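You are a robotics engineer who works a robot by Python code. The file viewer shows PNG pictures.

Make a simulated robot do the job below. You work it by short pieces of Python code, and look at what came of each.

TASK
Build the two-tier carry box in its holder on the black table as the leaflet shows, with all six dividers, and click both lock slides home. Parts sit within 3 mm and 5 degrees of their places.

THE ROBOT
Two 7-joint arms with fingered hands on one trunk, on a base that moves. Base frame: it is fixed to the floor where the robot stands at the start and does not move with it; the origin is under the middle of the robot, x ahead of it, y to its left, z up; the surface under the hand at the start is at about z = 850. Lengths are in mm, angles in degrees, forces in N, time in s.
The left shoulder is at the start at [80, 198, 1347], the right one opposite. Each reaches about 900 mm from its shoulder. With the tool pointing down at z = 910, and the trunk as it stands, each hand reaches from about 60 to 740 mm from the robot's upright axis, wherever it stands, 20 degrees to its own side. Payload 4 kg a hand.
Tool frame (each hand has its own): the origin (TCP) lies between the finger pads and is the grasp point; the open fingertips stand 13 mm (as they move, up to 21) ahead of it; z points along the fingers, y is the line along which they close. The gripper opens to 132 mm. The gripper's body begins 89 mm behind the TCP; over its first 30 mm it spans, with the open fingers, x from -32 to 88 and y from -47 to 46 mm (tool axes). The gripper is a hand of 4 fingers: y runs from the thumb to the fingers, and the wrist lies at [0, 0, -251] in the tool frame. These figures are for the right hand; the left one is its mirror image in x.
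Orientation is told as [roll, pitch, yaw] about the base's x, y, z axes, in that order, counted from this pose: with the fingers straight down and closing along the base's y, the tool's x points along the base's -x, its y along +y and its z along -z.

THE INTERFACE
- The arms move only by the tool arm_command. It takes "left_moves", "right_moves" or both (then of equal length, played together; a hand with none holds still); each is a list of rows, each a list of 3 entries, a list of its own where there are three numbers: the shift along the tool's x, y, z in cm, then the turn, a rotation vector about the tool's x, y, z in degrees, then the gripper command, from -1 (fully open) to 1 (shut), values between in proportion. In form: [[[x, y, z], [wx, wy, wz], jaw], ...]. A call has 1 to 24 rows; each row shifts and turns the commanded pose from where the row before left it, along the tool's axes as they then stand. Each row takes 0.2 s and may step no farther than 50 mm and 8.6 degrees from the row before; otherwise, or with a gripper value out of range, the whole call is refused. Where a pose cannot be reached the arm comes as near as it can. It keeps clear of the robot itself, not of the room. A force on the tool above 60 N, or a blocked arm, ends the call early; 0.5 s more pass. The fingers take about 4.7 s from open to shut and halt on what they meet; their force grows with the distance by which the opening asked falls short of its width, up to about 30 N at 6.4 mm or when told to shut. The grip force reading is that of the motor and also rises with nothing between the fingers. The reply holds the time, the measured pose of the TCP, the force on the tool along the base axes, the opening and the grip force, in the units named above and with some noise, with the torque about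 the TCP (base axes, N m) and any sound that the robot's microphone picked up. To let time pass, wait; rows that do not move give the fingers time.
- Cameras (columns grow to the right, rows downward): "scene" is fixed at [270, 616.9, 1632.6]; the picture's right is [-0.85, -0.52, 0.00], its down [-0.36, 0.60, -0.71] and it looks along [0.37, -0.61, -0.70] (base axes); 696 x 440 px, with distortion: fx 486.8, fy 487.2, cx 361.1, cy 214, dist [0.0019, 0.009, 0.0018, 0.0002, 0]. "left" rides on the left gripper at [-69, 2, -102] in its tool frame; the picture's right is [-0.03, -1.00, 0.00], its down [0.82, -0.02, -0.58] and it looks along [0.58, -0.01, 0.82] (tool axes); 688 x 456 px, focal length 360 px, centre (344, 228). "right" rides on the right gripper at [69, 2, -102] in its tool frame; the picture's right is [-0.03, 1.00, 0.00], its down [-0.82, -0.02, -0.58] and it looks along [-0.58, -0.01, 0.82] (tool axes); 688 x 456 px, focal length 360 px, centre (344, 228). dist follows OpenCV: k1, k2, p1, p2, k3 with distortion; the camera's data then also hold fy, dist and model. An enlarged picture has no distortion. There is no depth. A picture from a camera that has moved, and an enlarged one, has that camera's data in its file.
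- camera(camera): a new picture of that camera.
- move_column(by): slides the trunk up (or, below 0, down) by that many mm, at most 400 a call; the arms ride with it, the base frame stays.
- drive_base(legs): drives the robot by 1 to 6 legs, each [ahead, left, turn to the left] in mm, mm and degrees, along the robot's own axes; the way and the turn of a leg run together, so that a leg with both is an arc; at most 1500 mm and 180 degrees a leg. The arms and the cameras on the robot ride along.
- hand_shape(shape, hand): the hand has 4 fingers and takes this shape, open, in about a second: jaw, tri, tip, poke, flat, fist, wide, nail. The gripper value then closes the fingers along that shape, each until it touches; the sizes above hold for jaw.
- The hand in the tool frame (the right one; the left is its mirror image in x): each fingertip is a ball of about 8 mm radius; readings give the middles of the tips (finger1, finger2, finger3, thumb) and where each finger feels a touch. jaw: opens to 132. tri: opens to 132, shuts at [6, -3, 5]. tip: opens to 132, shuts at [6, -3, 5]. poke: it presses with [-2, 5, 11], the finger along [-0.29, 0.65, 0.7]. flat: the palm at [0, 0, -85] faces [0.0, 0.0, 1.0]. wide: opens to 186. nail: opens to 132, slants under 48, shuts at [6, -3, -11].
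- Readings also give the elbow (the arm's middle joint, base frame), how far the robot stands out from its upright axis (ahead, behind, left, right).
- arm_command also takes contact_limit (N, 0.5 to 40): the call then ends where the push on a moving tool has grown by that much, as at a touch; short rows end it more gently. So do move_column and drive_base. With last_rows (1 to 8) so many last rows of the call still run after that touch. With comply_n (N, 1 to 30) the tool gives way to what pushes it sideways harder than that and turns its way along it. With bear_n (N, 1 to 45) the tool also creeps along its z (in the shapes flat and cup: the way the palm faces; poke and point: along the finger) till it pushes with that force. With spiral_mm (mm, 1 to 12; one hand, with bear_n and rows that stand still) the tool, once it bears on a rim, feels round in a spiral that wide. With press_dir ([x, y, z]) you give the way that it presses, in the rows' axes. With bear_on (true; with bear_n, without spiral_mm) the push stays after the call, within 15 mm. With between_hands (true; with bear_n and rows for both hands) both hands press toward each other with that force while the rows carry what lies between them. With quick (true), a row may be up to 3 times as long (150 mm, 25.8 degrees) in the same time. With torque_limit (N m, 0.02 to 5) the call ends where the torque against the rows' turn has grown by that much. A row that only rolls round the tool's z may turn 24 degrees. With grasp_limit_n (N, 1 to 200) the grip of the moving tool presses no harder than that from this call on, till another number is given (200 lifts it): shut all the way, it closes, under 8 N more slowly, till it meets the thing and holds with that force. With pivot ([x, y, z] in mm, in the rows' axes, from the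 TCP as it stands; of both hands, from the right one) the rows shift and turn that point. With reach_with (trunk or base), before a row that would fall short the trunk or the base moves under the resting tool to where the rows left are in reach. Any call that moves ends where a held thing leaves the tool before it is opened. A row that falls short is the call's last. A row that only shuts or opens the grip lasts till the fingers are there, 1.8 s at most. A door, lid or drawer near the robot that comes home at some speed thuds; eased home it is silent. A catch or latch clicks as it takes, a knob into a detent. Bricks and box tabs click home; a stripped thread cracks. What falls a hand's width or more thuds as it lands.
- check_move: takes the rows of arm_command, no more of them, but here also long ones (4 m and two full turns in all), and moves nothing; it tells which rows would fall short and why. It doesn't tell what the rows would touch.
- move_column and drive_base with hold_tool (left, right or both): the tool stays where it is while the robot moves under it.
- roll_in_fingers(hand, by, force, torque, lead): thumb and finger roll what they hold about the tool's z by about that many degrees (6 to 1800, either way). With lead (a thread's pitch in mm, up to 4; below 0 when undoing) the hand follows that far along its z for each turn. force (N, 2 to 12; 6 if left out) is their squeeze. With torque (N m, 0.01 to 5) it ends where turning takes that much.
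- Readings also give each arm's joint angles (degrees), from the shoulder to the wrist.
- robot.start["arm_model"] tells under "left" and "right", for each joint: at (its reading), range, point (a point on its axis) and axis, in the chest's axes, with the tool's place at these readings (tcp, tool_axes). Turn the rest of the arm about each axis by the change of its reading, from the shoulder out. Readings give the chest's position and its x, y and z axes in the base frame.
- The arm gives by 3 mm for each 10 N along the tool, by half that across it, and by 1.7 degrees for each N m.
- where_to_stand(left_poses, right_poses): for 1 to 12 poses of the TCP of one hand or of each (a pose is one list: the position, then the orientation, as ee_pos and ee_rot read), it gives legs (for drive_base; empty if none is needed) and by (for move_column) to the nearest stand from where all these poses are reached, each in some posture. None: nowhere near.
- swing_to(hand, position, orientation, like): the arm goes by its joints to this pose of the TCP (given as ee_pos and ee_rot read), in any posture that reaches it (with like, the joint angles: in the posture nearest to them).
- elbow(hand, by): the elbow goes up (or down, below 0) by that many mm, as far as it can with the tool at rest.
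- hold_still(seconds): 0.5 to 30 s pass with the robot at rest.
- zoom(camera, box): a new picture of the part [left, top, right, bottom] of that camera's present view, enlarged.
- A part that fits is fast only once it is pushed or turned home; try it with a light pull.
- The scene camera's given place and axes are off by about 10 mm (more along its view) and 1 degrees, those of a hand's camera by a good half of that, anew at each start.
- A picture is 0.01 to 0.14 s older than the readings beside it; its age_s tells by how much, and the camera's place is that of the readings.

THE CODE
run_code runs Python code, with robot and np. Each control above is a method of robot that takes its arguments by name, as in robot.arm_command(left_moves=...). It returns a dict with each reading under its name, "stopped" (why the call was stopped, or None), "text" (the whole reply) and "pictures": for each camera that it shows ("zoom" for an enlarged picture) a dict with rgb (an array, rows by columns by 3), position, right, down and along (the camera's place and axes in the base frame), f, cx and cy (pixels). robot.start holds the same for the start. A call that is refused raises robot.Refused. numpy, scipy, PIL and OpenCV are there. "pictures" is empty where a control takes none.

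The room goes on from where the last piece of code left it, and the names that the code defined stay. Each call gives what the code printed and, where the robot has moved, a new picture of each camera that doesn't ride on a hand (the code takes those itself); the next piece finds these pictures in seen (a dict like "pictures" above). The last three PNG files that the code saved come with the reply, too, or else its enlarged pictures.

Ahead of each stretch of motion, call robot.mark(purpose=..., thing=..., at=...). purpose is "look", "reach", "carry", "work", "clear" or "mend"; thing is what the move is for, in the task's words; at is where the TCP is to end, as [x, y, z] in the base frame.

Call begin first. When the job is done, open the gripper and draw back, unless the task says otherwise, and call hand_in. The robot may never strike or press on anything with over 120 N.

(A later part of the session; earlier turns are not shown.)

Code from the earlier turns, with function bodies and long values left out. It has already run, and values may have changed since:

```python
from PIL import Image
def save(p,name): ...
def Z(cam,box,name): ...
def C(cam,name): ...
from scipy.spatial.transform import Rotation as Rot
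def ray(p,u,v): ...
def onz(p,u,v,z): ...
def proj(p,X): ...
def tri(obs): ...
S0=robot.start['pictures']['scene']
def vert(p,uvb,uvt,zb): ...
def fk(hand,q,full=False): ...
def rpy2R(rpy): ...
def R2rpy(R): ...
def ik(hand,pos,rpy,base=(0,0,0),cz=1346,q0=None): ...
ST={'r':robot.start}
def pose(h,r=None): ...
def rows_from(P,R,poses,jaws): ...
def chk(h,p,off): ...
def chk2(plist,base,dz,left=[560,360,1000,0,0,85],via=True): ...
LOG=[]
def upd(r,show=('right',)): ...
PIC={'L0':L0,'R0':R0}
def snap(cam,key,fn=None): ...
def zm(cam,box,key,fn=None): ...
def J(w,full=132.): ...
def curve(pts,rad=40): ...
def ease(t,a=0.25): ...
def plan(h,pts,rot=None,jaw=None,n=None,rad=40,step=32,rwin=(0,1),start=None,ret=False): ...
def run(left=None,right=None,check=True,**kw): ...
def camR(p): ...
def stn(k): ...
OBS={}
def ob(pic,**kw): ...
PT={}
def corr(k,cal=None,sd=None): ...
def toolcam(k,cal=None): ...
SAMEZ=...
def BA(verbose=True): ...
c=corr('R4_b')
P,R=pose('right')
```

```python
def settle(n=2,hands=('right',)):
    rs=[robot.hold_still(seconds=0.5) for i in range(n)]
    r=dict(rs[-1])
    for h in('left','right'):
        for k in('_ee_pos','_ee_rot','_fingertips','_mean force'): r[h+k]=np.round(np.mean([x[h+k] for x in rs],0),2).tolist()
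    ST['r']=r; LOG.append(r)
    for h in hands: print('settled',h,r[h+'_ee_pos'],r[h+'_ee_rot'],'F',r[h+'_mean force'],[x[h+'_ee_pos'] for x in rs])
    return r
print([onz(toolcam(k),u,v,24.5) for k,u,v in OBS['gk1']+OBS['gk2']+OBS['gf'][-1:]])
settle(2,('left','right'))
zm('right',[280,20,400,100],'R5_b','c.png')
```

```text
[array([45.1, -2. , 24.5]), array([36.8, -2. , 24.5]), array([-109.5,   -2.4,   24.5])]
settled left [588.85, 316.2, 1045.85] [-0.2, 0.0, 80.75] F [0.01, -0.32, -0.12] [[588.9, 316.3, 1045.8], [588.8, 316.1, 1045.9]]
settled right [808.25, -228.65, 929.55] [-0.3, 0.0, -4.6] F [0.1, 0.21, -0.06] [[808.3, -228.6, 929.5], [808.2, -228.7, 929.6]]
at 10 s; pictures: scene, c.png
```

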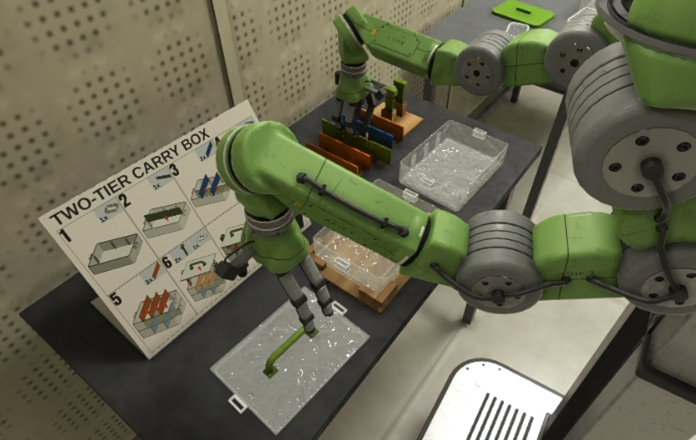

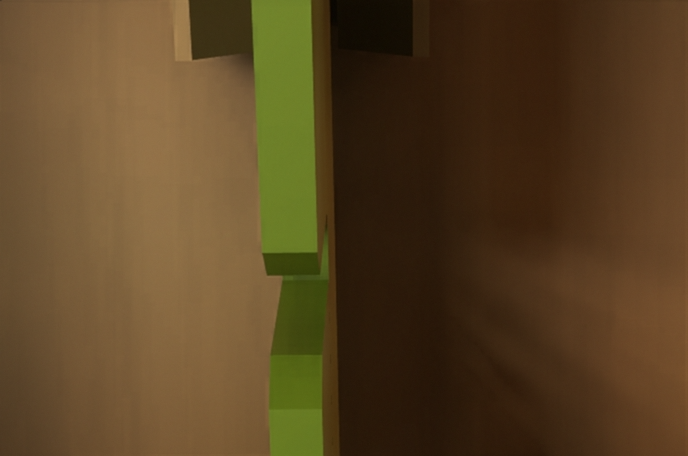

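```python
def rel(h,d,tool=False):
    P,R=pose(h); return P+(R@np.array(d,float) if tool else np.array(d,float))
def still(n,j): return [[[0,0,0],[0,0,0],float(j)] for i in range(n)]
T=rel('right',[1.3,-2.2,0],True); T[2]=898
robot.mark(purpose='reach',thing='long green divider',at=T.tolist())
r=run(right=plan('right',[T],[0,0,-4.8],J(16),n=4)+still(2,1),grasp_limit_n=25)
print(r['text'])
snap('right','R6','a.png'); zm('right',[270,250,410,420],'R6_a','b.png')
```

```text
t 13.0 stopped: None
  right [806.5, -231.9, 897.0] [0.1, -0.2, -5.2] F [0.1, -0.8, -0.1] T [0.0, -0.01, 0.03] open 0.0 ff 24.7
  * left_mean force [0.05, 0.31, -0.01]
  * right_mean force [0.04, -0.19, -0.23]
  * right_touch [[18.2, 1.6, 5.2], [-18.2, 1.8, 4.6], [-17.6, -1.1, 5.3], [16.8, -0.9, 3.8]]
  * right joints allow a turn about the tool's z of [110.0, -230.0]
time: 13.0
left_ee_pos: [588.8, 316.1, 1046.0]
left_ee_rot: [-0.2, 0.0, 80.7]
left_force: [0.0, 0.3, 0.7]
left_mean force: [0.05, 0.31, -0.01]
left_wrist_torque: [0.0, 0.0, 0.0]
left_opening: 132.1
left_finger_force: 0.1
left_shape: jaw
left_fingertips: [[-18.2, 74.2, 5.2], [18.1, 73.9, 4.5], [17.8, -73.9, 4.8], [-17.4, -73.7, 4.7]]
left_joint angles: [18.8, -29.7, 85.3, 61.2, 111.3, 158.1, -97.0]
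left_elbow: [314.8, 224.3, 1192.1]
right_ee_pos: [806.5, -231.9, 897.0]
right_ee_rot: [0.1, -0.2, -5.2]
right_force: [0.1, -0.8, -0.1]
right_mean force: [0.04, -0.19, -0.23]
right_wrist_torque: [0.0, -0.01, 0.03]
right_opening: 0.0
right_finger_force: 24.7
right_shape: jaw
right_fingertips: [[17.7, 7.6, 4.3], [-18.4, 7.2, 4.6], [-17.9, -5.3, 4.0], [17.9, -4.4, 4.4]]
right_touch: [[18.2, 1.6, 5.2], [-18.2, 1.8, 4.6], [-17.6, -1.1, 5.3], [16.8, -0.9, 3.8]]
right_joint angles: [3.6, 39.2, 11.2, 38.0, 146.2, 106.7, 57.7]
right_elbow: [500.3, -213.5, 1197.0]
right joints allow a turn about the tool's z of: [110.0, -230.0]
trunk travel left (down, up): [-817.0, 23.0]
robot x, y, heading: [164.5, -2.8, 0.1]
stands out: [704.0, 275.0, 411.0, 294.0]
chest position: [164.7, 0.3, 1405.2]
chest axes: [[1.0, 0.0014, -0.0026], [-0.0014, 1.0, -0.0001], [0.0026, 0.0001, 1.0]]
at 13 s; pictures: scene, a.png, b.png
```

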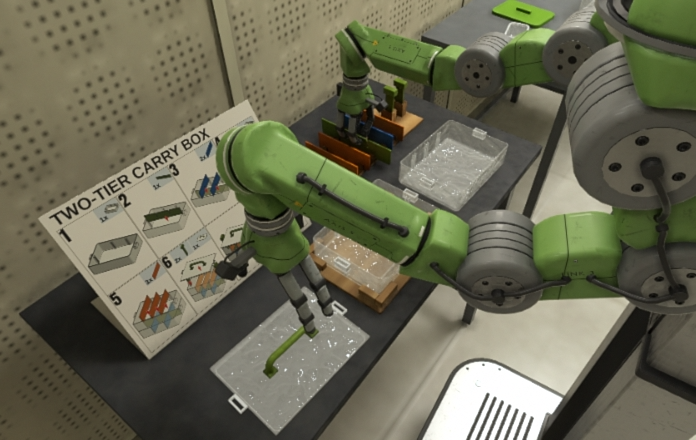

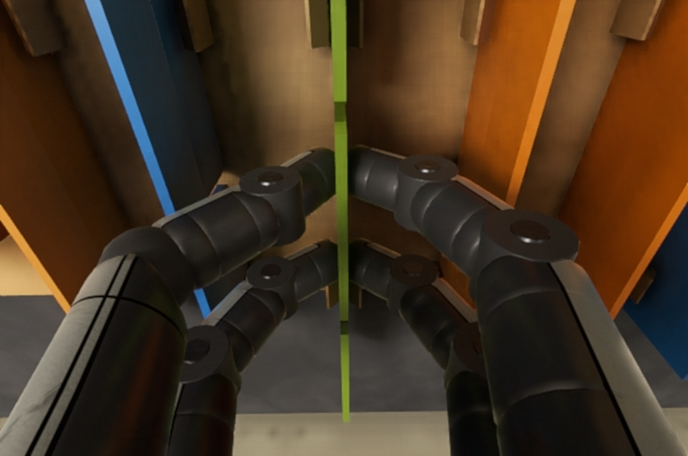

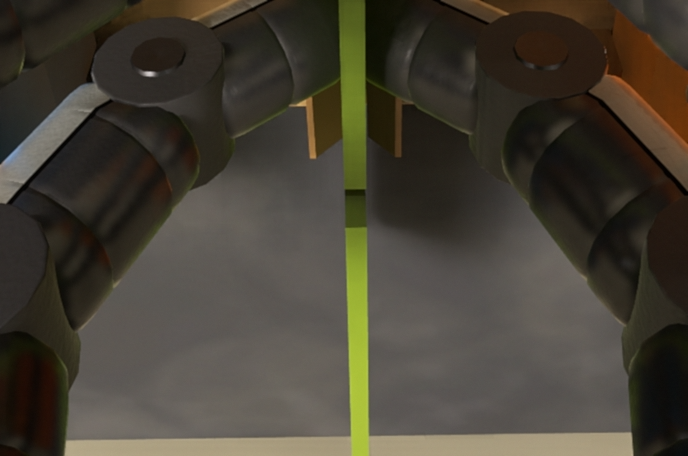

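```python
zm('right',[290,380,404,456],'R6_f'); zm('right',[280,70,400,150],'R6_b')
print('leaflet',onz(S0,311,222,850),onz(S0,150,358,850))
TC=np.array([590.7,18.4]); TY=-5.25
robot.mark(purpose='carry',thing='long green divider',at=[590.7,18.4,900])
rows=plan('right',[rel('right',[0,0,103]),[*TC,1000],[*TC,962]],[0,0,90+TY],n=22,rad=35,rwin=(0.28,0.9))
run(right=rows)
snap('right','R7','a.png'); snap('left','L7'); zm('left',[290,250,480,456],'L7_a','b.png')
```

```text
leaflet [767.9  17.1 850. ] [814.4 438.3 850. ]
t 18.4 stopped: None
  right [589.9, 18.3, 964.1] [0.4, -0.4, 84.9] F [-0.4, 0.3, -0.7] T [0.03, 0.0, 0.0] open 0.0 ff 25.1
  * right_touch [[17.5, 1.6, 4.0], [-18.0, 2.6, 3.7], [-17.7, -0.3, 4.3], [17.8, -1.2, 4.3]]
  * right joints allow a turn about the tool's z of [210.0, -170.0]
at 18 s; pictures: scene, a.png, b.png
```

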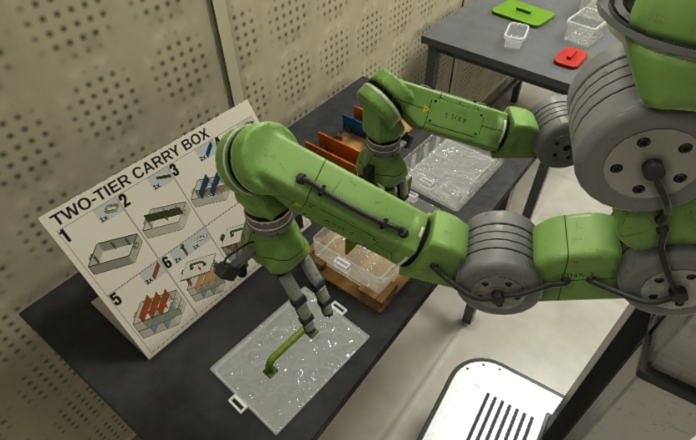

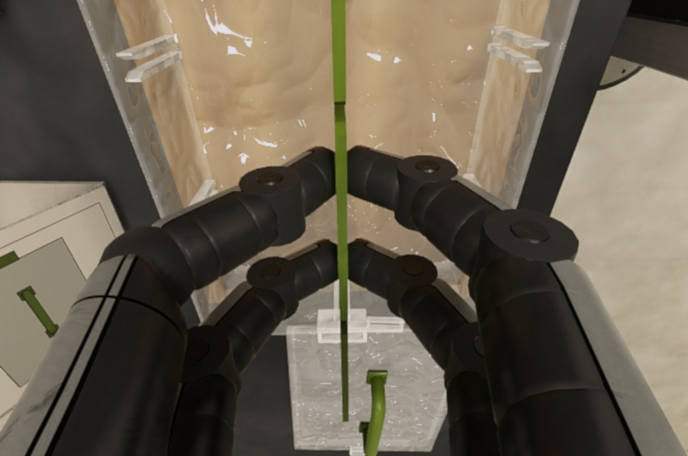

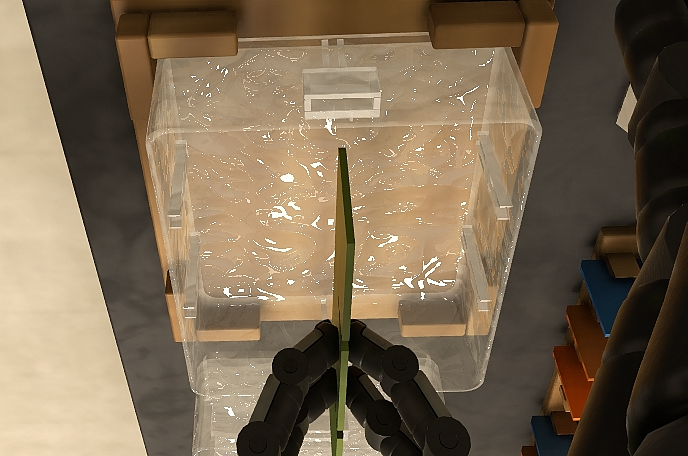

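```python
zm('right',[285,275,405,355],'R7_a','a.png')
zm('left',[328,270,442,370],'L7_b','b.png')
a=zm('right',[100,20,214,96],'R7_b'); b=zm('right',[460,10,574,86],'R7_c')
Image.fromarray(np.hstack([a['rgb'],b['rgb']])).save('c.png')
zm('right',[290,380,404,456],'R7_f'); zm('right',[280,70,400,150],'R7_g')
```

```text
at 18 s; pictures: a.png, b.png, c.png
```

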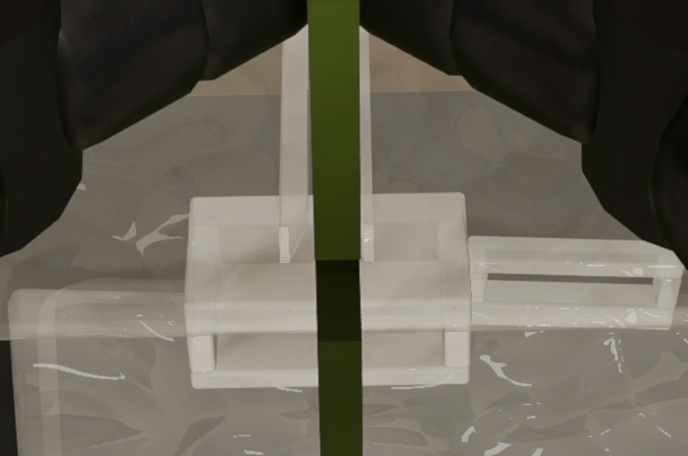

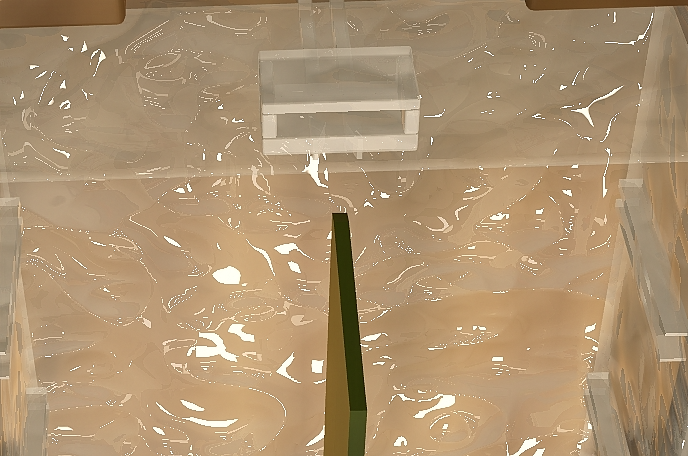

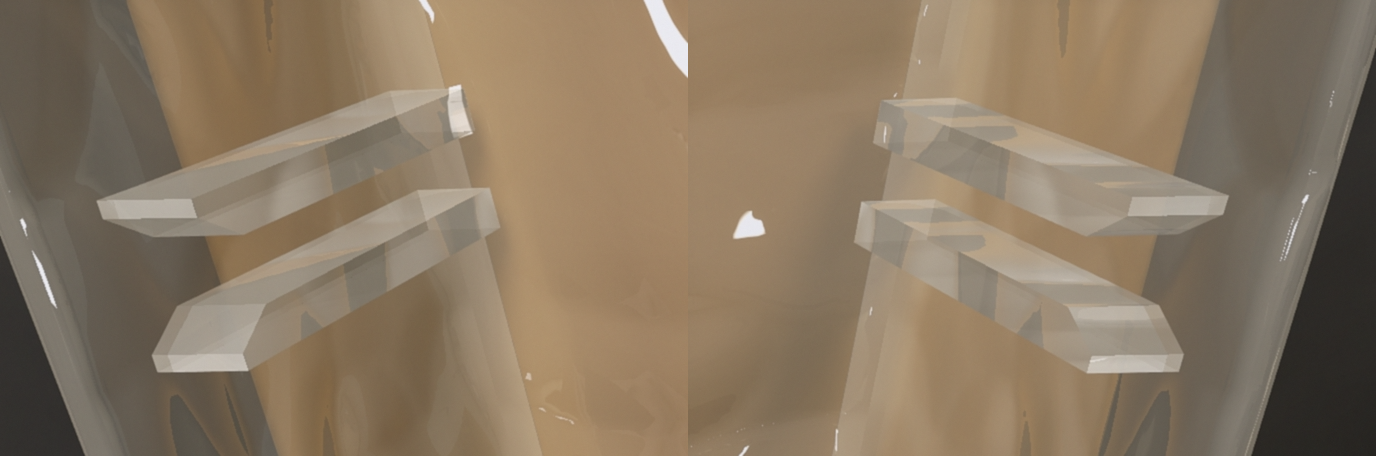

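```python
ob('R7_b',f4=(194,208),f3=(246,362)); ob('R7_c',n4=(442,206),n3=(402,364))
ob('R7_a',l1=(283,227),l2=(367,226),lpA=(191,388),lpB=(469,383))
ob('L7_b',lpA=(421,98),lpB=(261,103),l1=(359,158))
def side(keys,fn): Image.fromarray(np.hstack([PIC[k]['rgb'] for k in keys])).save(fn)
side(['R6_f','R7_f'],'a.png'); side(['R6_b','R7_g'],'b.png')
BA()
def toolpose(k):
    c=corr(k); t=toolcam(k); R=camR(c)@camR(t).T; return c['position']-R@t['position'],R
P,R=toolpose('R7_a'); print('\n',P,R2rpy(R))
for n in('l1','l2','r1','r2','n3','n4','f3','f4'): print(n,R.T@(PT[n]-P))
```

```text
resid l2 L4_a [-4.6  0.8]
cost 36.23316055489377 rb 7.823300003441193
R [-0.15  0.33 -0.2   0.41 -2.91  4.6 ] +- [0.13 0.28 0.21 0.65 0.41 1.49]
L [ 0.14  0.29  0.17 -2.77 -1.52 -1.01] +- [0.1  0.18 0.18 1.11 1.18 1.53]
S [ 0. -0.  0.  0.  0.  0.] +- [ 1.  1.  1. 12. 12. 12.]
L0 [-0.   -0.01  0.01  1.14 -0.38  0.23]
L2 [ 0.02  0.    0.05  0.14 -0.15  0.12]
L3 [-0.01  0.01 -0.04 -0.94  0.09 -0.35]
L4 [-0.01 -0.02 -0.03  0.13 -0.03  0.42]
L7 [ 0.02 -0.    0.    0.11  0.1  -0.24]
R0 [ 0.   -0.    0.01 -0.09  0.25  0.02]
R2 [ 0.01 -0.07 -0.02  0.53 -0.    0.84]
R3 [-0.03  0.03 -0.02 -0.38 -0.84 -0.64]
R4 [ 0.01  0.    0.01  0.06  0.53 -0.05]
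R7 [-0.03  0.01 -0.01 -0.31 -0.25 -0.06]
o3n [ 716.3 -323.6  904.9]; b2n [ 720.2 -274.1  904.9]; o3f [ 876.2 -337.7  904.9]; b2f [ 880.5 -288.1  904.9]; gf [ 914.5 -241.4  904.9]; gn [ 695.  -222.3  904.9]; o2n [ 728.8 -175.2  904.9]; o1n [ 733.3 -125.6  904.9]; b1n [737.8 -75.7 904.9]; n1 [518.9  69.7 908.3]; n2 [518.4  60.4 908.4]; n3 [511.8  -9.5 908.4]; n4 [511.  -18.8 908.3]; l1 [605.  123.8 908.3]; l2 [595.9 124.6 908.3]; lpA [618.1 144.3 912.9]; lpB [586.6 147.5 912.8]; lidA [587.1 188.3 856.8]; lidB [555.4 193.3 856.8]; r1 [585.9 -87.8 908.4]; r2 [576.8 -86.8 908.4]; f1 [670.9  56.2 908.3]; f2 [670.1  47.  908.3]; f3 [663.9 -23.  908.3]; f4 [663.1 -32.2 908.3]; gk1 [ 761.6 -228.2  904.9]; gk2 [ 769.9 -228.9  904.9]; 
 [589.3  18.8 962.9] [ 0.3 -0.3 84.7]
l1 [-105.7   -6.3   55.1]
l2 [-105.6    2.8   55.1]
r1 [106.8  -6.7  54. ]
r2 [106.6   2.5  54. ]
n3 [35.6 74.3 54.7]
n4 [44.9 74.3 54.7]
f3 [ 35.1 -78.4  54. ]
f4 [ 44.4 -78.4  54. ]
at 18 s; pictures: a.png, b.png
```

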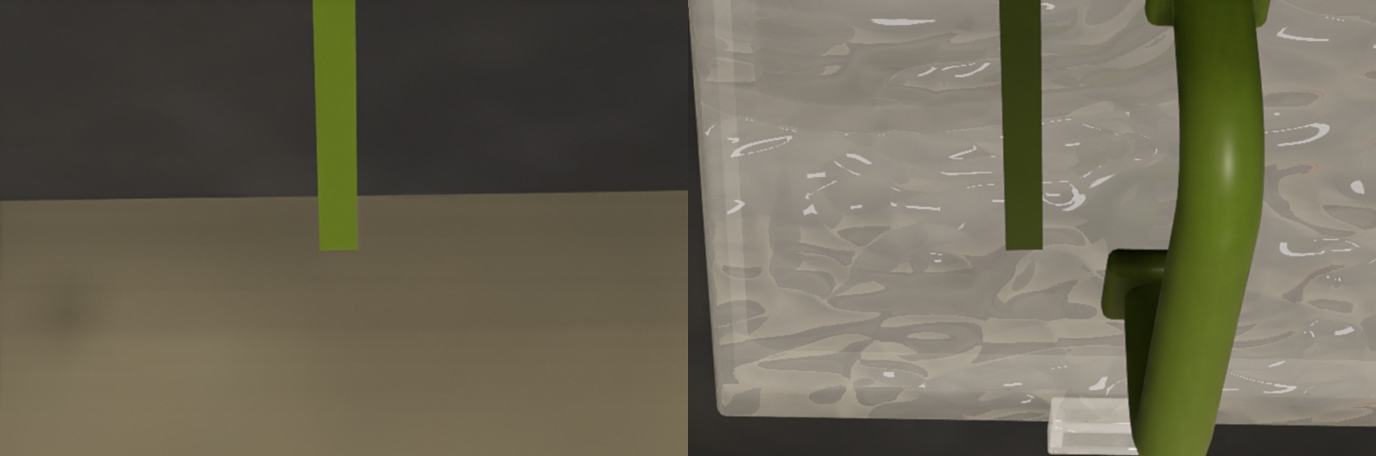

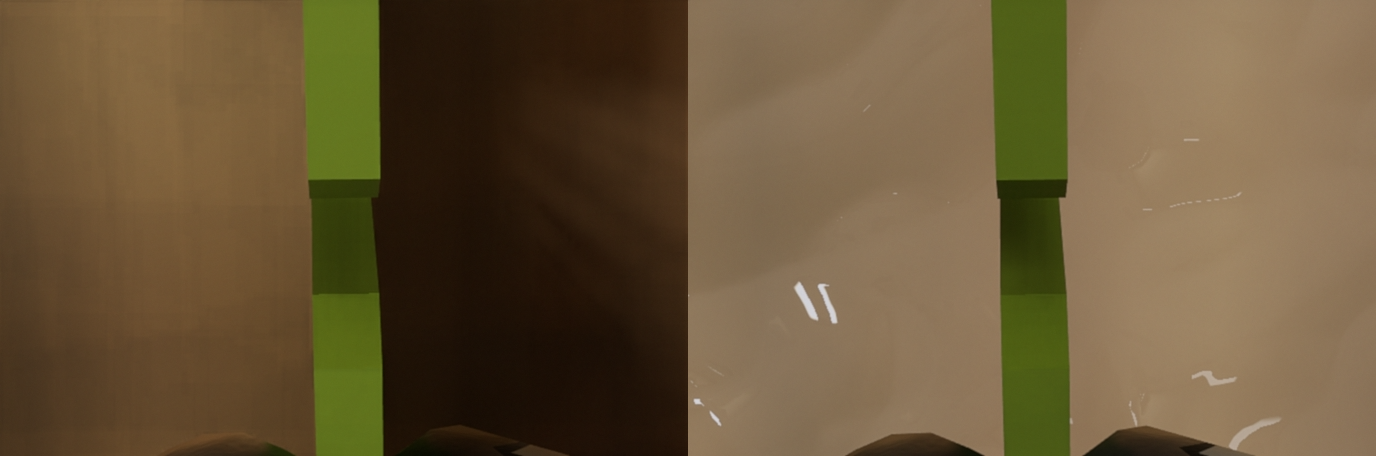

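```python
for zt in (-7,-8):
    print([onz(toolcam(k),u,v,zt) for k,u,v in [('R7_f',336.5,249.5),('R7_a',339,341),('R7_a',338,260),('R7_g',347,371),('R7_g',344,180)]])
top=tri([(corr('R7_f'),336.5,249.5),(corr('L7_b'),358,411)]);print(top, R.T@(top[0]-P))
def onplane(p,u,v,X,n):
    o,d=ray(p,u,v); return o+d*((np.array(X)-o)@n)/(d@n)
RT=Rot.from_euler('z',TY,degrees=True).as_matrix()
TC3=np.mean([PT[n] for n in 'l1 l2 r1 r2 n1 n2 n3 n4 f1 f2 f3 f4'.split()],0); TC3[2]=0
tub=lambda X:RT.T@(np.array(X)-TC3)
print(TC3,{n:tub(PT[n]) for n in 'l1 l2 r1 r2 n1 n2 n3 n4 f1 f2 f3 f4 lpA lpB'.split()})
E=P+R@np.array([-110,0,-7.5])
print('top',tub(onplane(corr('L7_b'),358,411,E,R[:,0])),'bottom',tub(onplane(corr('L7_b'),339.5,212,E,R[:,0])))
print('rib wall ends',tub(onz(corr('R7_b'),101,209,908.3)),tub(onz(corr('R7_c'),537,205,908.3)),tub(onz(corr('R7_a'),285,262,908.3)),tub(onz(corr('L2_b'),349,219,908.3)),tub(onz(corr('L2_a'),266,237,908.3)))
print('floor',tub(onplane(corr('R7_c'),191,100,PT['n4'],RT[:,0])),tub(onplane(corr('R7_b'),490,188,PT['f3'],RT[:,0])))
```

```text
[array([-112.7,    0.3,   -7. ]), array([-45.8,   0.7,  -7. ]), array([-37.6,   0.7,  -7. ]), array([34.4,  1.2, -7. ]), array([42.9,  1.3, -7. ])]
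[array([-110.7,    0.3,   -8. ]), array([-44.6,   0.7,  -8. ]), array([-36.4,   0.8,  -8. ]), array([34.8,  1.2, -8. ]), array([43.2,  1.3, -8. ])]
(array([598.7, 128.3, 971.8]), [0.39890651673491645, 0.3989065167350812]) [-109.9    0.7   -8.3]
[591.   18.6   0. ] {'l1': array([  4.4, 106. , 908.3]), 'l2': array([ -4.8, 106. , 908.3]), 'r1': array([   4.7, -106.4,  908.4]), 'r2': array([  -4.5, -106.3,  908.4]), 'n1': array([-76.4,  44.2, 908.3]), 'n2': array([-76.1,  35. , 908.4]), 'n3': array([-76.3, -35.3, 908.4]), 'n4': array([-76.2, -44.6, 908.3]), 'f1': array([ 76.1,  44.7, 908.3]), 'f2': array([ 76.2,  35.5, 908.3]), 'f3': array([ 76.4, -34.8, 908.3]), 'f4': array([ 76.5, -44.1, 908.3]), 'lpA': array([ 15.5, 127.6, 912.9]), 'lpB': array([-16.1, 127.9, 912.8])}
top [ -2.7 110.  971.8] bottom [ -1.6 110.2 926.5]
rib wall ends [ 82.4 -44.1 908.3] [-82.2 -44.6 908.3] [  4.4 111.8 908.3] [   4.7 -112.4  908.3] [  4.4 112.  908.3]
floor [-76.2 -45.1 861.4] [ 76.4 -37.3 861.3]
at 18 s; pictures: none, as the robot has not moved
```

```python
def drot(h,d):
    return Rot.from_rotvec(d,degrees=True).as_matrix()@pose(h)[1]
T=rel('right',RT@[3.0,0,-10]); T2=T+[0,0,-56]
robot.mark(purpose='carry',thing='long green divider',at=T2.tolist())
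Rn=drot('right',[-0.3,1.0,0.45])
rows=plan('right',[T],Rn,n=2)+plan('right',[T2],Rn,n=10,start=(T,Rn))
r=run(right=rows,contact_limit=5)
snap('right','R8','a.png'); zm('left',[290,250,480,456],'L8_a','b.png')
```

```text
t 22.2 stopped: stopped in row 12 (right hand): the force on the tool changed by as much as was asked; the commanded pose now lies on the row's line, as far along as the tool got
  right [594.5, 17.3, 901.0] [1.1, 0.3, 85.1] F [0.3, -0.8, -0.5] T [0.04, 0.0, 0.01] open 0.1 ff 25.1
  * right_touch [[17.8, 2.1, 4.0], [-18.0, 1.8, 3.3], [-17.6, -0.8, 4.3], [18.5, -1.4, 4.1]]
  * right joints allow a turn about the tool's z of [190.0, -170.0]
  * stopped in row 12 (right hand) the force on the tool changed by as much as was asked; the commanded pose now lies on the row's line, as far along as the tool got
at 22 s; pictures: scene, a.png, b.png
```

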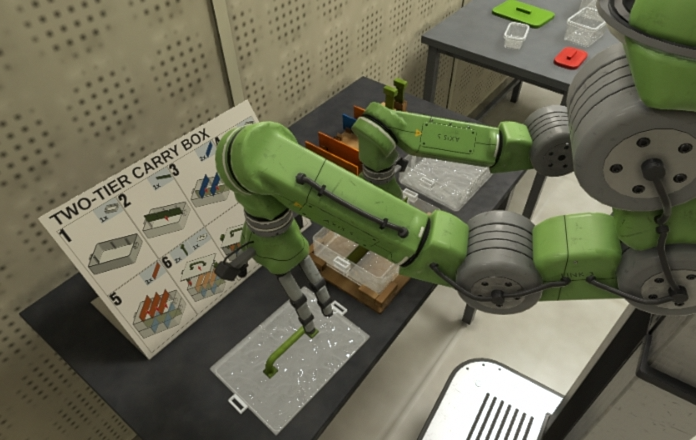

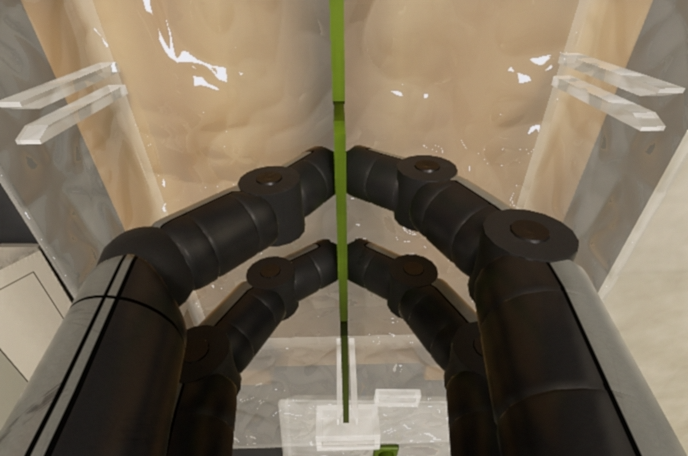

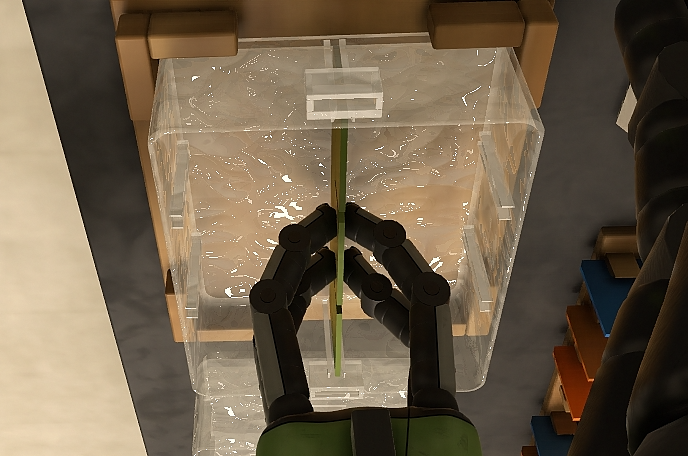

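```python
zm('right',[290,380,404,456],'R8_a','a.png'); zm('left',[320,365,440,456],'L8_b','b.png')
c0=onz(corr('R7'),103,182,851); print('leaflet corner',c0)
off=c0-onz(S0,311,222,851); print(off)
print('top corner',onplane(S0,247,99,c0-off,RT[:,1])+off)
```

```text
leaflet corner [746.9  44.6 851. ]
[-20.4  26.7   0. ]
top corner [ 890.2   31.4 1114.6]
at 22 s; pictures: a.png, b.png
```

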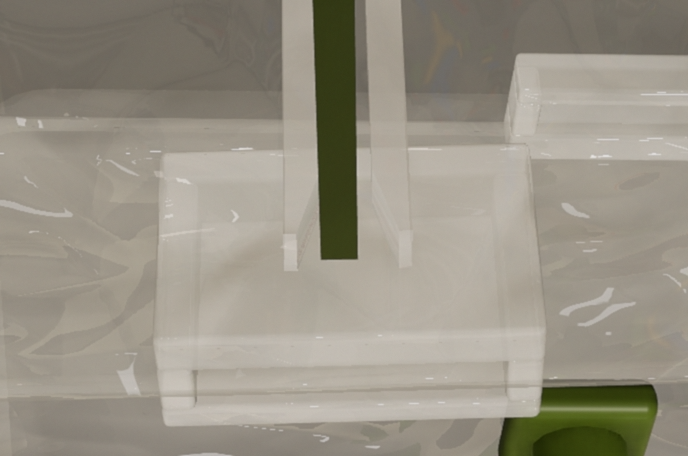

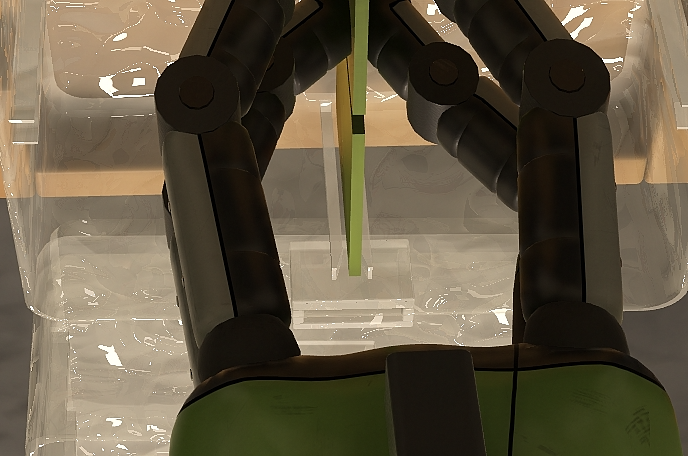

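```python
RY=-4.95; RD=np.array([np.cos(np.radians(RY)),np.sin(np.radians(RY)),0])
DC={n:PT[n+'n']+80.4*RD for n in('b1','o1','o2','b2','o3')}; print(DC)
robot.mark(purpose='clear',thing='long green divider',at=rel('right',[0,0,0]).tolist())
run(right=still(1,J(22)))
T=DC['b1'].copy()
robot.mark(purpose='reach',thing='first blue divider',at=[T[0],T[1],898])
run(right=plan('right',[rel('right',[0,0,72]),[T[0],T[1],973],[T[0],T[1],928]],[0,0,RY],J(22),n=18,rad=35,rwin=(0.18,0.92)))
snap('right','R9','a.png'); zm('right',[290,270,404,346],'R9_f');zm('right',[290,0,404,76],'R9_n'); side(['R9_n','R9_f'],'b.png')
zm('left',[290,250,480,456],'L9_a','c.png')
```

```text
{'b1': array([817.9, -82.7, 904.9]), 'o1': array([ 813.4, -132.5,  904.9]), 'o2': array([ 808.9, -182.1,  904.9]), 'b2': array([ 800.3, -281.1,  904.9]), 'o3': array([ 796.4, -330.6,  904.9])}
t 23.4 stopped: None
  right [594.5, 17.3, 901.0] [1.0, 0.5, 85.1] F [-0.9, -0.7, 0.5] T [-0.03, -0.01, 0.01] open 23.3 ff 0.1
  * left_mean force [0.04, 0.13, -0.03]
  * right_mean force [-0.2, -0.07, 0.57]
  * right joints allow a turn about the tool's z of [190.0, -170.0]
t 27.9 stopped: None
  right [817.6, -81.7, 927.3] [0.2, 0.2, -4.7] F [0.5, 0.1, -0.2] T [0.0, 0.01, 0.01] open 23.5 ff 0.0
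  * right joints allow a turn about the tool's z of [100.0, -250.0]
at 28 s; pictures: scene, a.png, b.png, c.png
```

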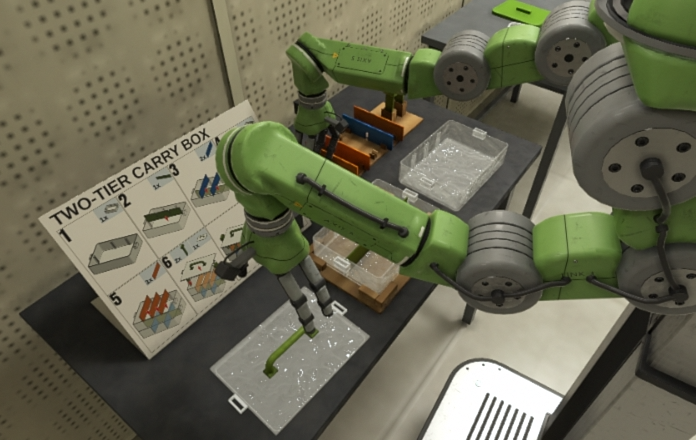

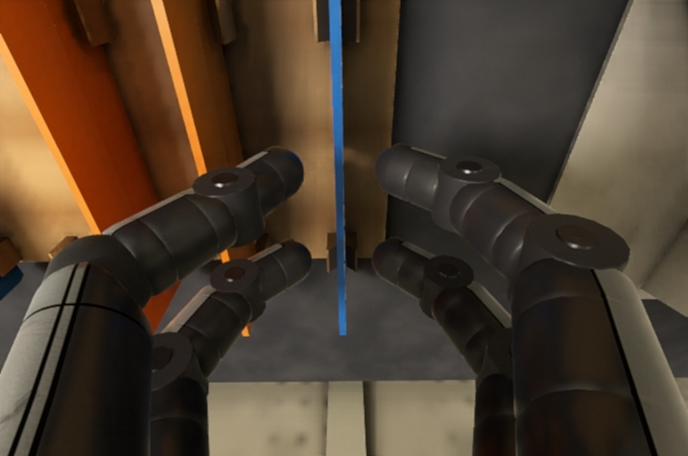

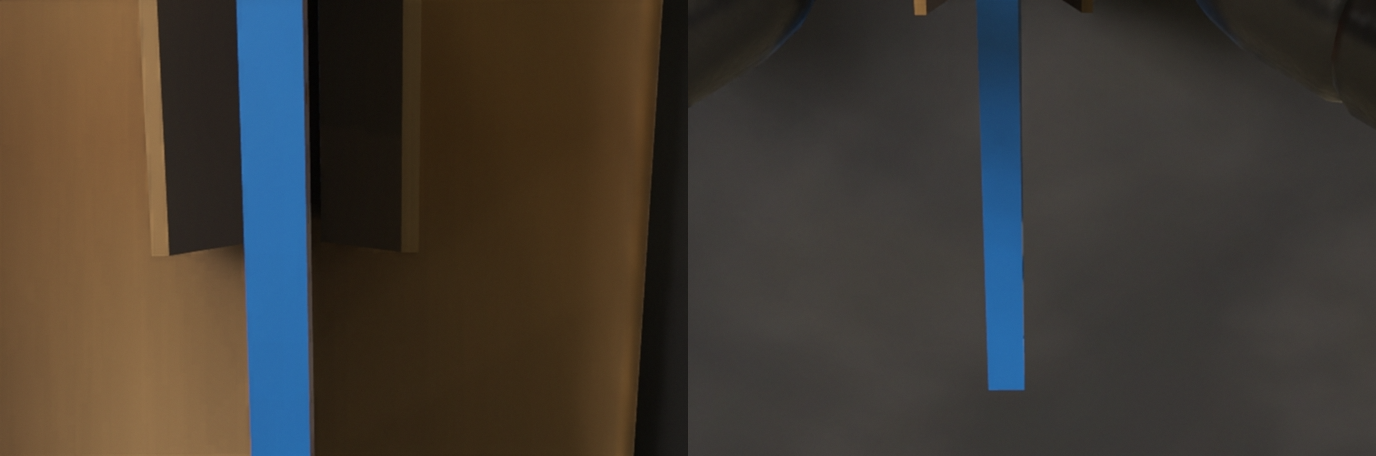

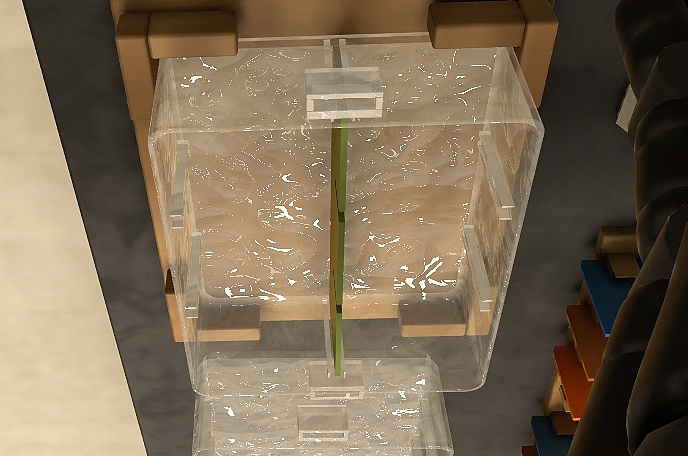

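```python
def strip_tool(kn,un,kf,uvf,zt,half=80.3):
    A=onz(toolcam(kn),*un,zt);B=onz(toolcam(kf),*uvf,zt); d=(A-B)/np.linalg.norm(A-B)
    c=B+d*half; ang=np.degrees(np.arctan2(d[1],d[0])); print('divider centre in tool',c,'angle about tool z %.2f'%ang); return c,ang
def grip_divider(c,ang,thing):
    T=rel('right',[c[0],c[1]-0.6,0],True); T[2]=897.5
    robot.mark(purpose='reach',thing=thing,at=T.tolist())
    yaw=ST['r']['right_ee_rot'][2]-ang+0.2
    r=run(right=plan('right',[T],[0,0,yaw],J(16),n=4)+still(2,1),grasp_limit_n=25)
    assert len(r.get('right_touch',[]))>=3 and r['right_finger_force']>15
c,ang=strip_tool('R9_n',(275.5,228),'R9_f',(318.5,390),22.4)
assert abs(c[0])<4 and abs(c[1])<4
grip_divider(c,ang,'first blue divider')
TC3=np.array([592.0,18.5,0])
T=TC3+RT@[0,-39.8-0.8,0]
robot.mark(purpose='carry',thing='first blue divider',at=[T[0],T[1],901])
run(right=plan('right',[rel('right',[0,0,88]),[T[0],T[1],985],[T[0],T[1],958]],[0,0,TY+0.3],n=16,rad=25,rwin=(0.25,0.9)))
snap('right','R10','a.png'); zm('left',[290,250,480,456],'L10_a','b.png')
zm('right',[290,330,404,406],'R10_f');zm('right',[290,0,404,76],'R10_n'); zm('right',[290,245,404,321],'R10_s'); zm('right',[290,110,404,186],'R10_m')
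def quad(keys,fn):
    im=[PIC[k]['rgb'] for k in keys]; Image.fromarray(np.vstack([np.hstack(im[:2]),np.hstack(im[2:])])).save(fn)
quad(['R10_n','R10_m','R10_s','R10_f'],'c.png')
```

```text
divider centre in tool [-3.3 -0.2 22.4] angle about tool z 0.28
t 30.4 stopped: None
  right [821.2, -83.6, 897.1] [0.2, 0.3, -4.7] F [-0.3, 0.6, 0.4] T [0.01, 0.01, 0.03] open 0.0 ff 25.0
  * left_mean force [-0.08, -0.05, 0.03]
  * right_mean force [0.17, -0.04, 0.43]
  * right_touch [[18.7, 2.3, 5.6], [-17.9, 1.8, 4.6], [-18.2, -0.5, 5.5], [18.3, -1.7, 3.7]]
  * right joints allow a turn about the tool's z of [90.0, -250.0]
t 34.7 stopped: None
  right [587.7, -22.0, 955.8] [-0.2, -0.3, -4.8] F [-0.3, -0.4, -0.2] T [-0.01, -0.01, 0.04] open 0.0 ff 25.0
  * right_touch [[18.4, 1.5, 3.7], [-17.5, 1.7, 4.6], [-17.7, -1.5, 5.5], [17.9, -0.7, 3.4]]
  * right joints allow a turn about the tool's z of [120.0, -250.0]
at 35 s; pictures: scene, a.png, b.png, c.png
```

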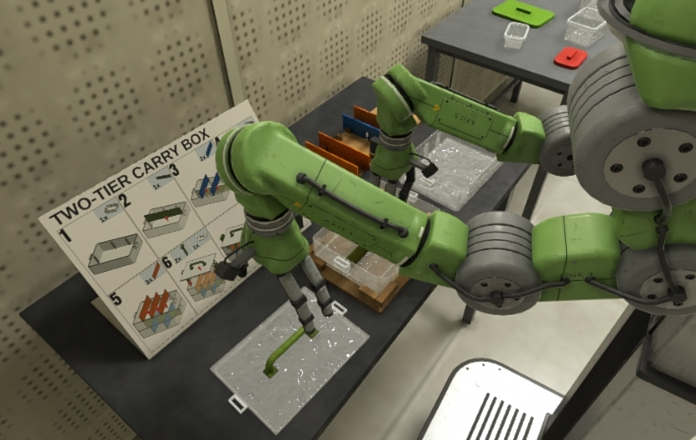

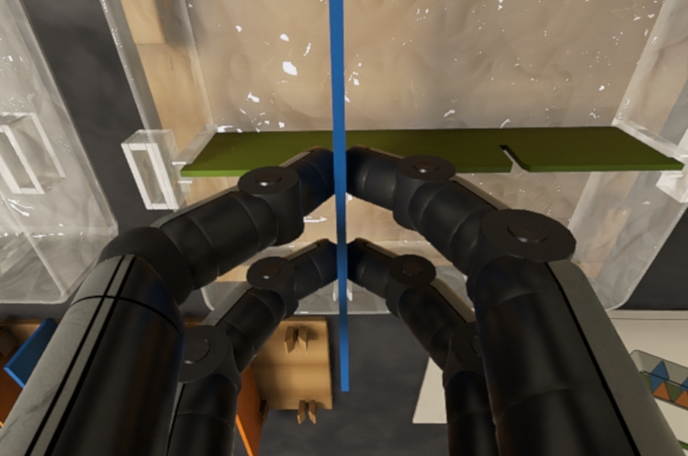

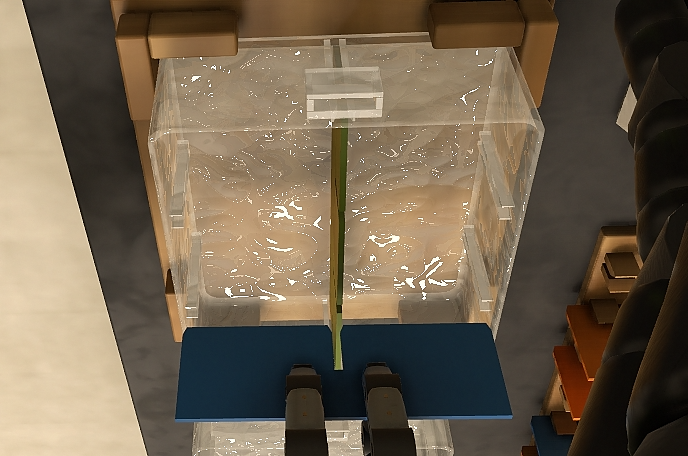

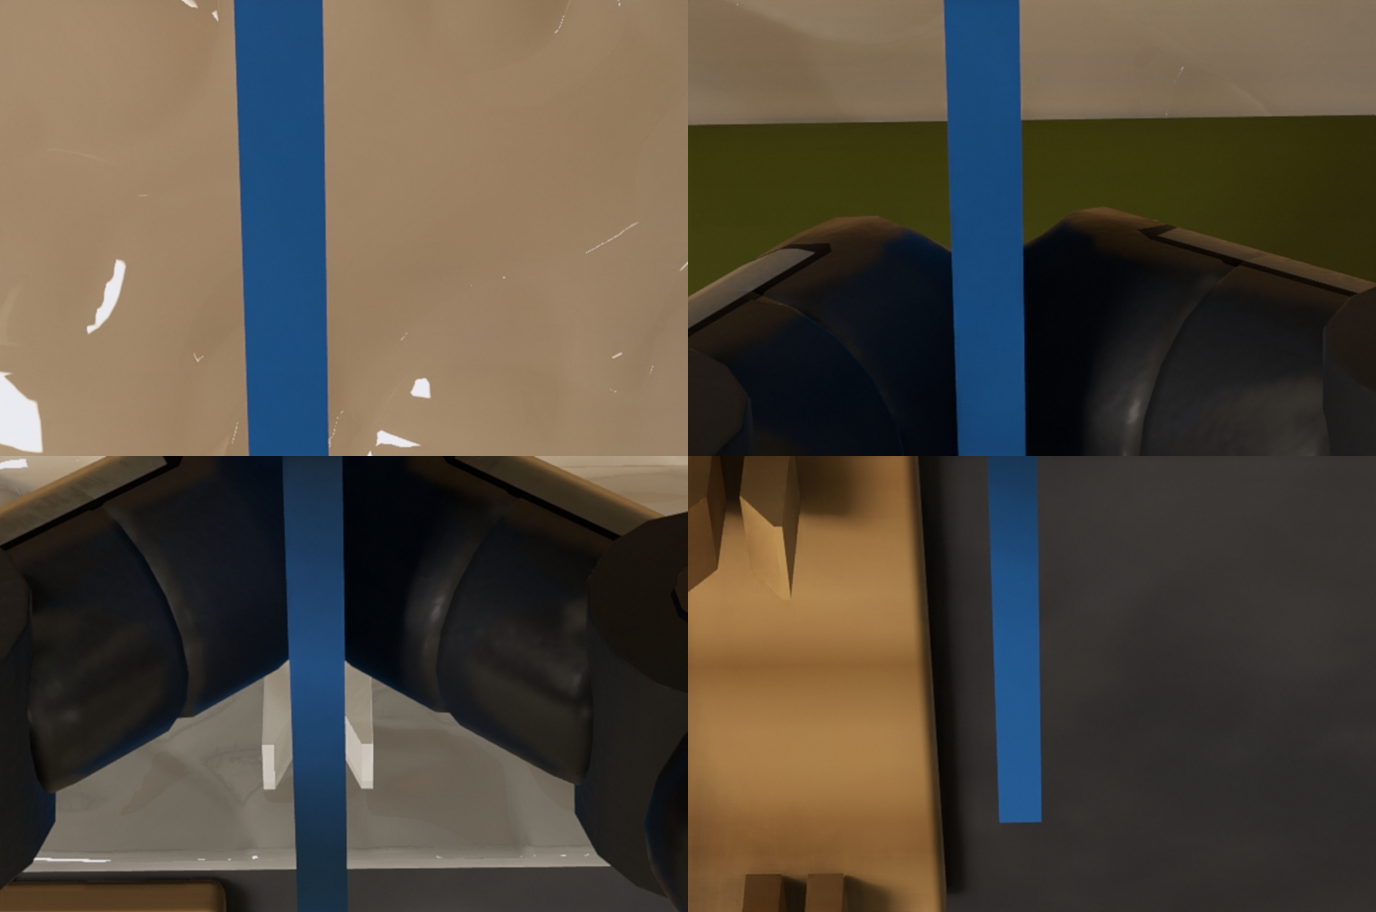

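```python
c,ang=strip_tool('R10_n',(283.5,228),'R10_f',(332.5,366),-8)
print('slot',onz(toolcam('R10_s'),317.5,288.5,47.5))
A=onz(toolcam('R10_m'),0,124,94.5);B=onz(toolcam('R10_m'),688,115,94.5);print('green bottom',A,B,np.degrees(np.arctan2(*(B-A)[:2])))
A=onz(toolcam('R10'),181,177,47.5);B=onz(toolcam('R10'),682,169,47.5);print('green top',A,B,np.degrees(np.arctan2(*(B-A)[:2])))
zm('left',[325,340,445,456],'L10_b','a.png')
c=corr('L10_a'); X=TC3+RT@[0,-39.8,0]
print([tub(onplane(c,*uv,X,RT[:,1])) for uv in [(176,420),(512,416),(186,324),(486,323),(337,370)]])
print('ribs',[tub(onz(c,*uv,908.3)) for uv in [(197,303),(197,317),(481,300),(479,310)]])
```

```text
divider centre in tool [-3.3  0.7 -8. ] angle about tool z 0.22
slot [-78.9  -0.6  47.5]
green bottom [ -1.5 -27.9  94.5] [-1.9 34.7 94.5] -0.35357656273852955
green top [ -4.5 -71.1  47.5] [ -5.  150.8  47.5] -0.13636726519260517
[array([-83.9, -39.8, 963.7]), array([ 77.8, -39.8, 966.3]), array([-82. , -39.8, 915.1]), array([ 76.8, -39.8, 919.7]), array([ -3.7, -39.8, 941.9])]
ribs [array([-75.8, -31.4, 908.3]), array([-76.9, -45. , 908.3]), array([ 76.6, -37.2, 908.3]), array([ 76.7, -46.8, 908.3])]
at 35 s; pictures: a.png
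```

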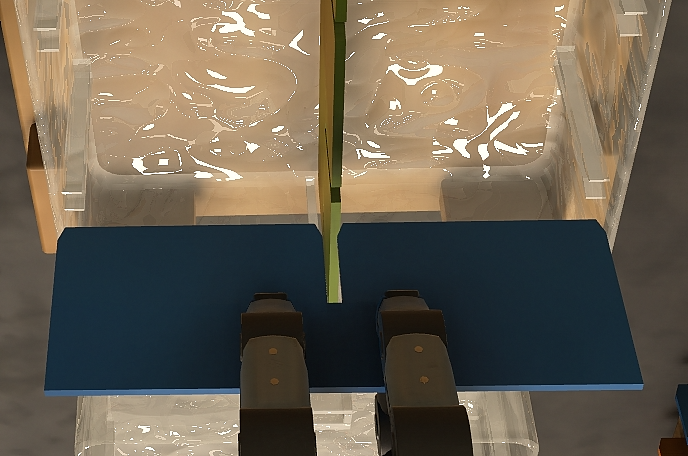

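```python
c=corr('L10_b')
P,R=toolpose('R10_f'); print(P,R2rpy(R),tub(P))
top=tri([(corr('R10_f'),332.5,366),(c,643,386.5)]);print(tub(top[0]),top[1], R.T@(top[0]-P))
print('ribs',[tub(onz(c,*uv,908.3)) for uv in [(82,192),(85,210),(587,181),(586,197)]])
X=P+R@[0,0.7,0]
print([tub(onplane(c,*uv,X,R[:,1])) for uv in [(45,392.5),(643,386.5),(57,238),(606,231),(64,227),(597,220),(335,302),(316,224),(341,223)]])
print('green notch', tub(onz(c,335,194,908.3)))
```

```text
[585.6 -21.6 955.9] [-0.1 -0.3 -4.7] [ -2.7 -40.5 955.9]
[ 77.7 -39.4 966.6] [0.3146294319651106, 0.3146294319653077] [-80.5   0.4 -10.2]
ribs [array([-76.4, -35.6, 908.3]), array([-76.3, -45.5, 908.3]), array([ 76.7, -38.3, 908.3]), array([ 77.4, -47. , 908.3])]
[array([-84.2, -40.5, 963.5]), array([ 77.7, -39.1, 967. ]), array([-83.8, -40.6, 919.7]), array([ 78.7, -39.2, 923.6]), array([-81.9, -40.6, 916.3]), array([ 76.9, -39.2, 920.1]), array([ -2.7, -39.9, 941.6]), array([ -6.2, -40. , 918.2]), array([  1.3, -39.9, 918.2])]
green notch [  0.5 -41.  908.3]
at 35 s; pictures: none, as the robot has not moved
```

```python
def lower(d,dr,dz1,dz2,thing,lim=5,n=10):
    T=rel('right',RT@[d[0],d[1],-dz1]); T2=T+[0,0,-dz2]
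    robot.mark(purpose='carry',thing=thing,at=T2.tolist())
    Rn=drot('right',RT@np.array(dr,float))
    rows=plan('right',[T],Rn,n=2)+plan('right',[T2],Rn,n=n,start=(T,Rn))
    return run(right=rows,contact_limit=lim)
r=lower([3.1,-1.0],[0.1,1.2,0],3,57,'first blue divider')
snap('right','R11','a.png'); zm('left',[325,320,445,436],'L11_b','b.png')
```

```text
t 38.3 stopped: stopped in row 12 (right hand): the force on the tool changed by as much as was asked; the commanded pose now lies on the row's line, as far along as the tool got
  right [591.0, -21.7, 899.3] [-0.2, 0.6, -4.8] F [-0.7, 0.7, 0.6] T [-0.03, -0.04, -0.02] open 0.0 ff 25.6
  * right_touch [[17.9, 1.9, 3.9], [-18.5, 1.7, 4.7], [-17.7, -1.2, 4.8], [18.5, -1.2, 3.7]]
  * right joints allow a turn about the tool's z of [100.0, -260.0]
  * stopped in row 12 (right hand) the force on the tool changed by as much as was asked; the commanded pose now lies on the row's line, as far along as the tool got
at 38 s; pictures: scene, a.png, b.png
```

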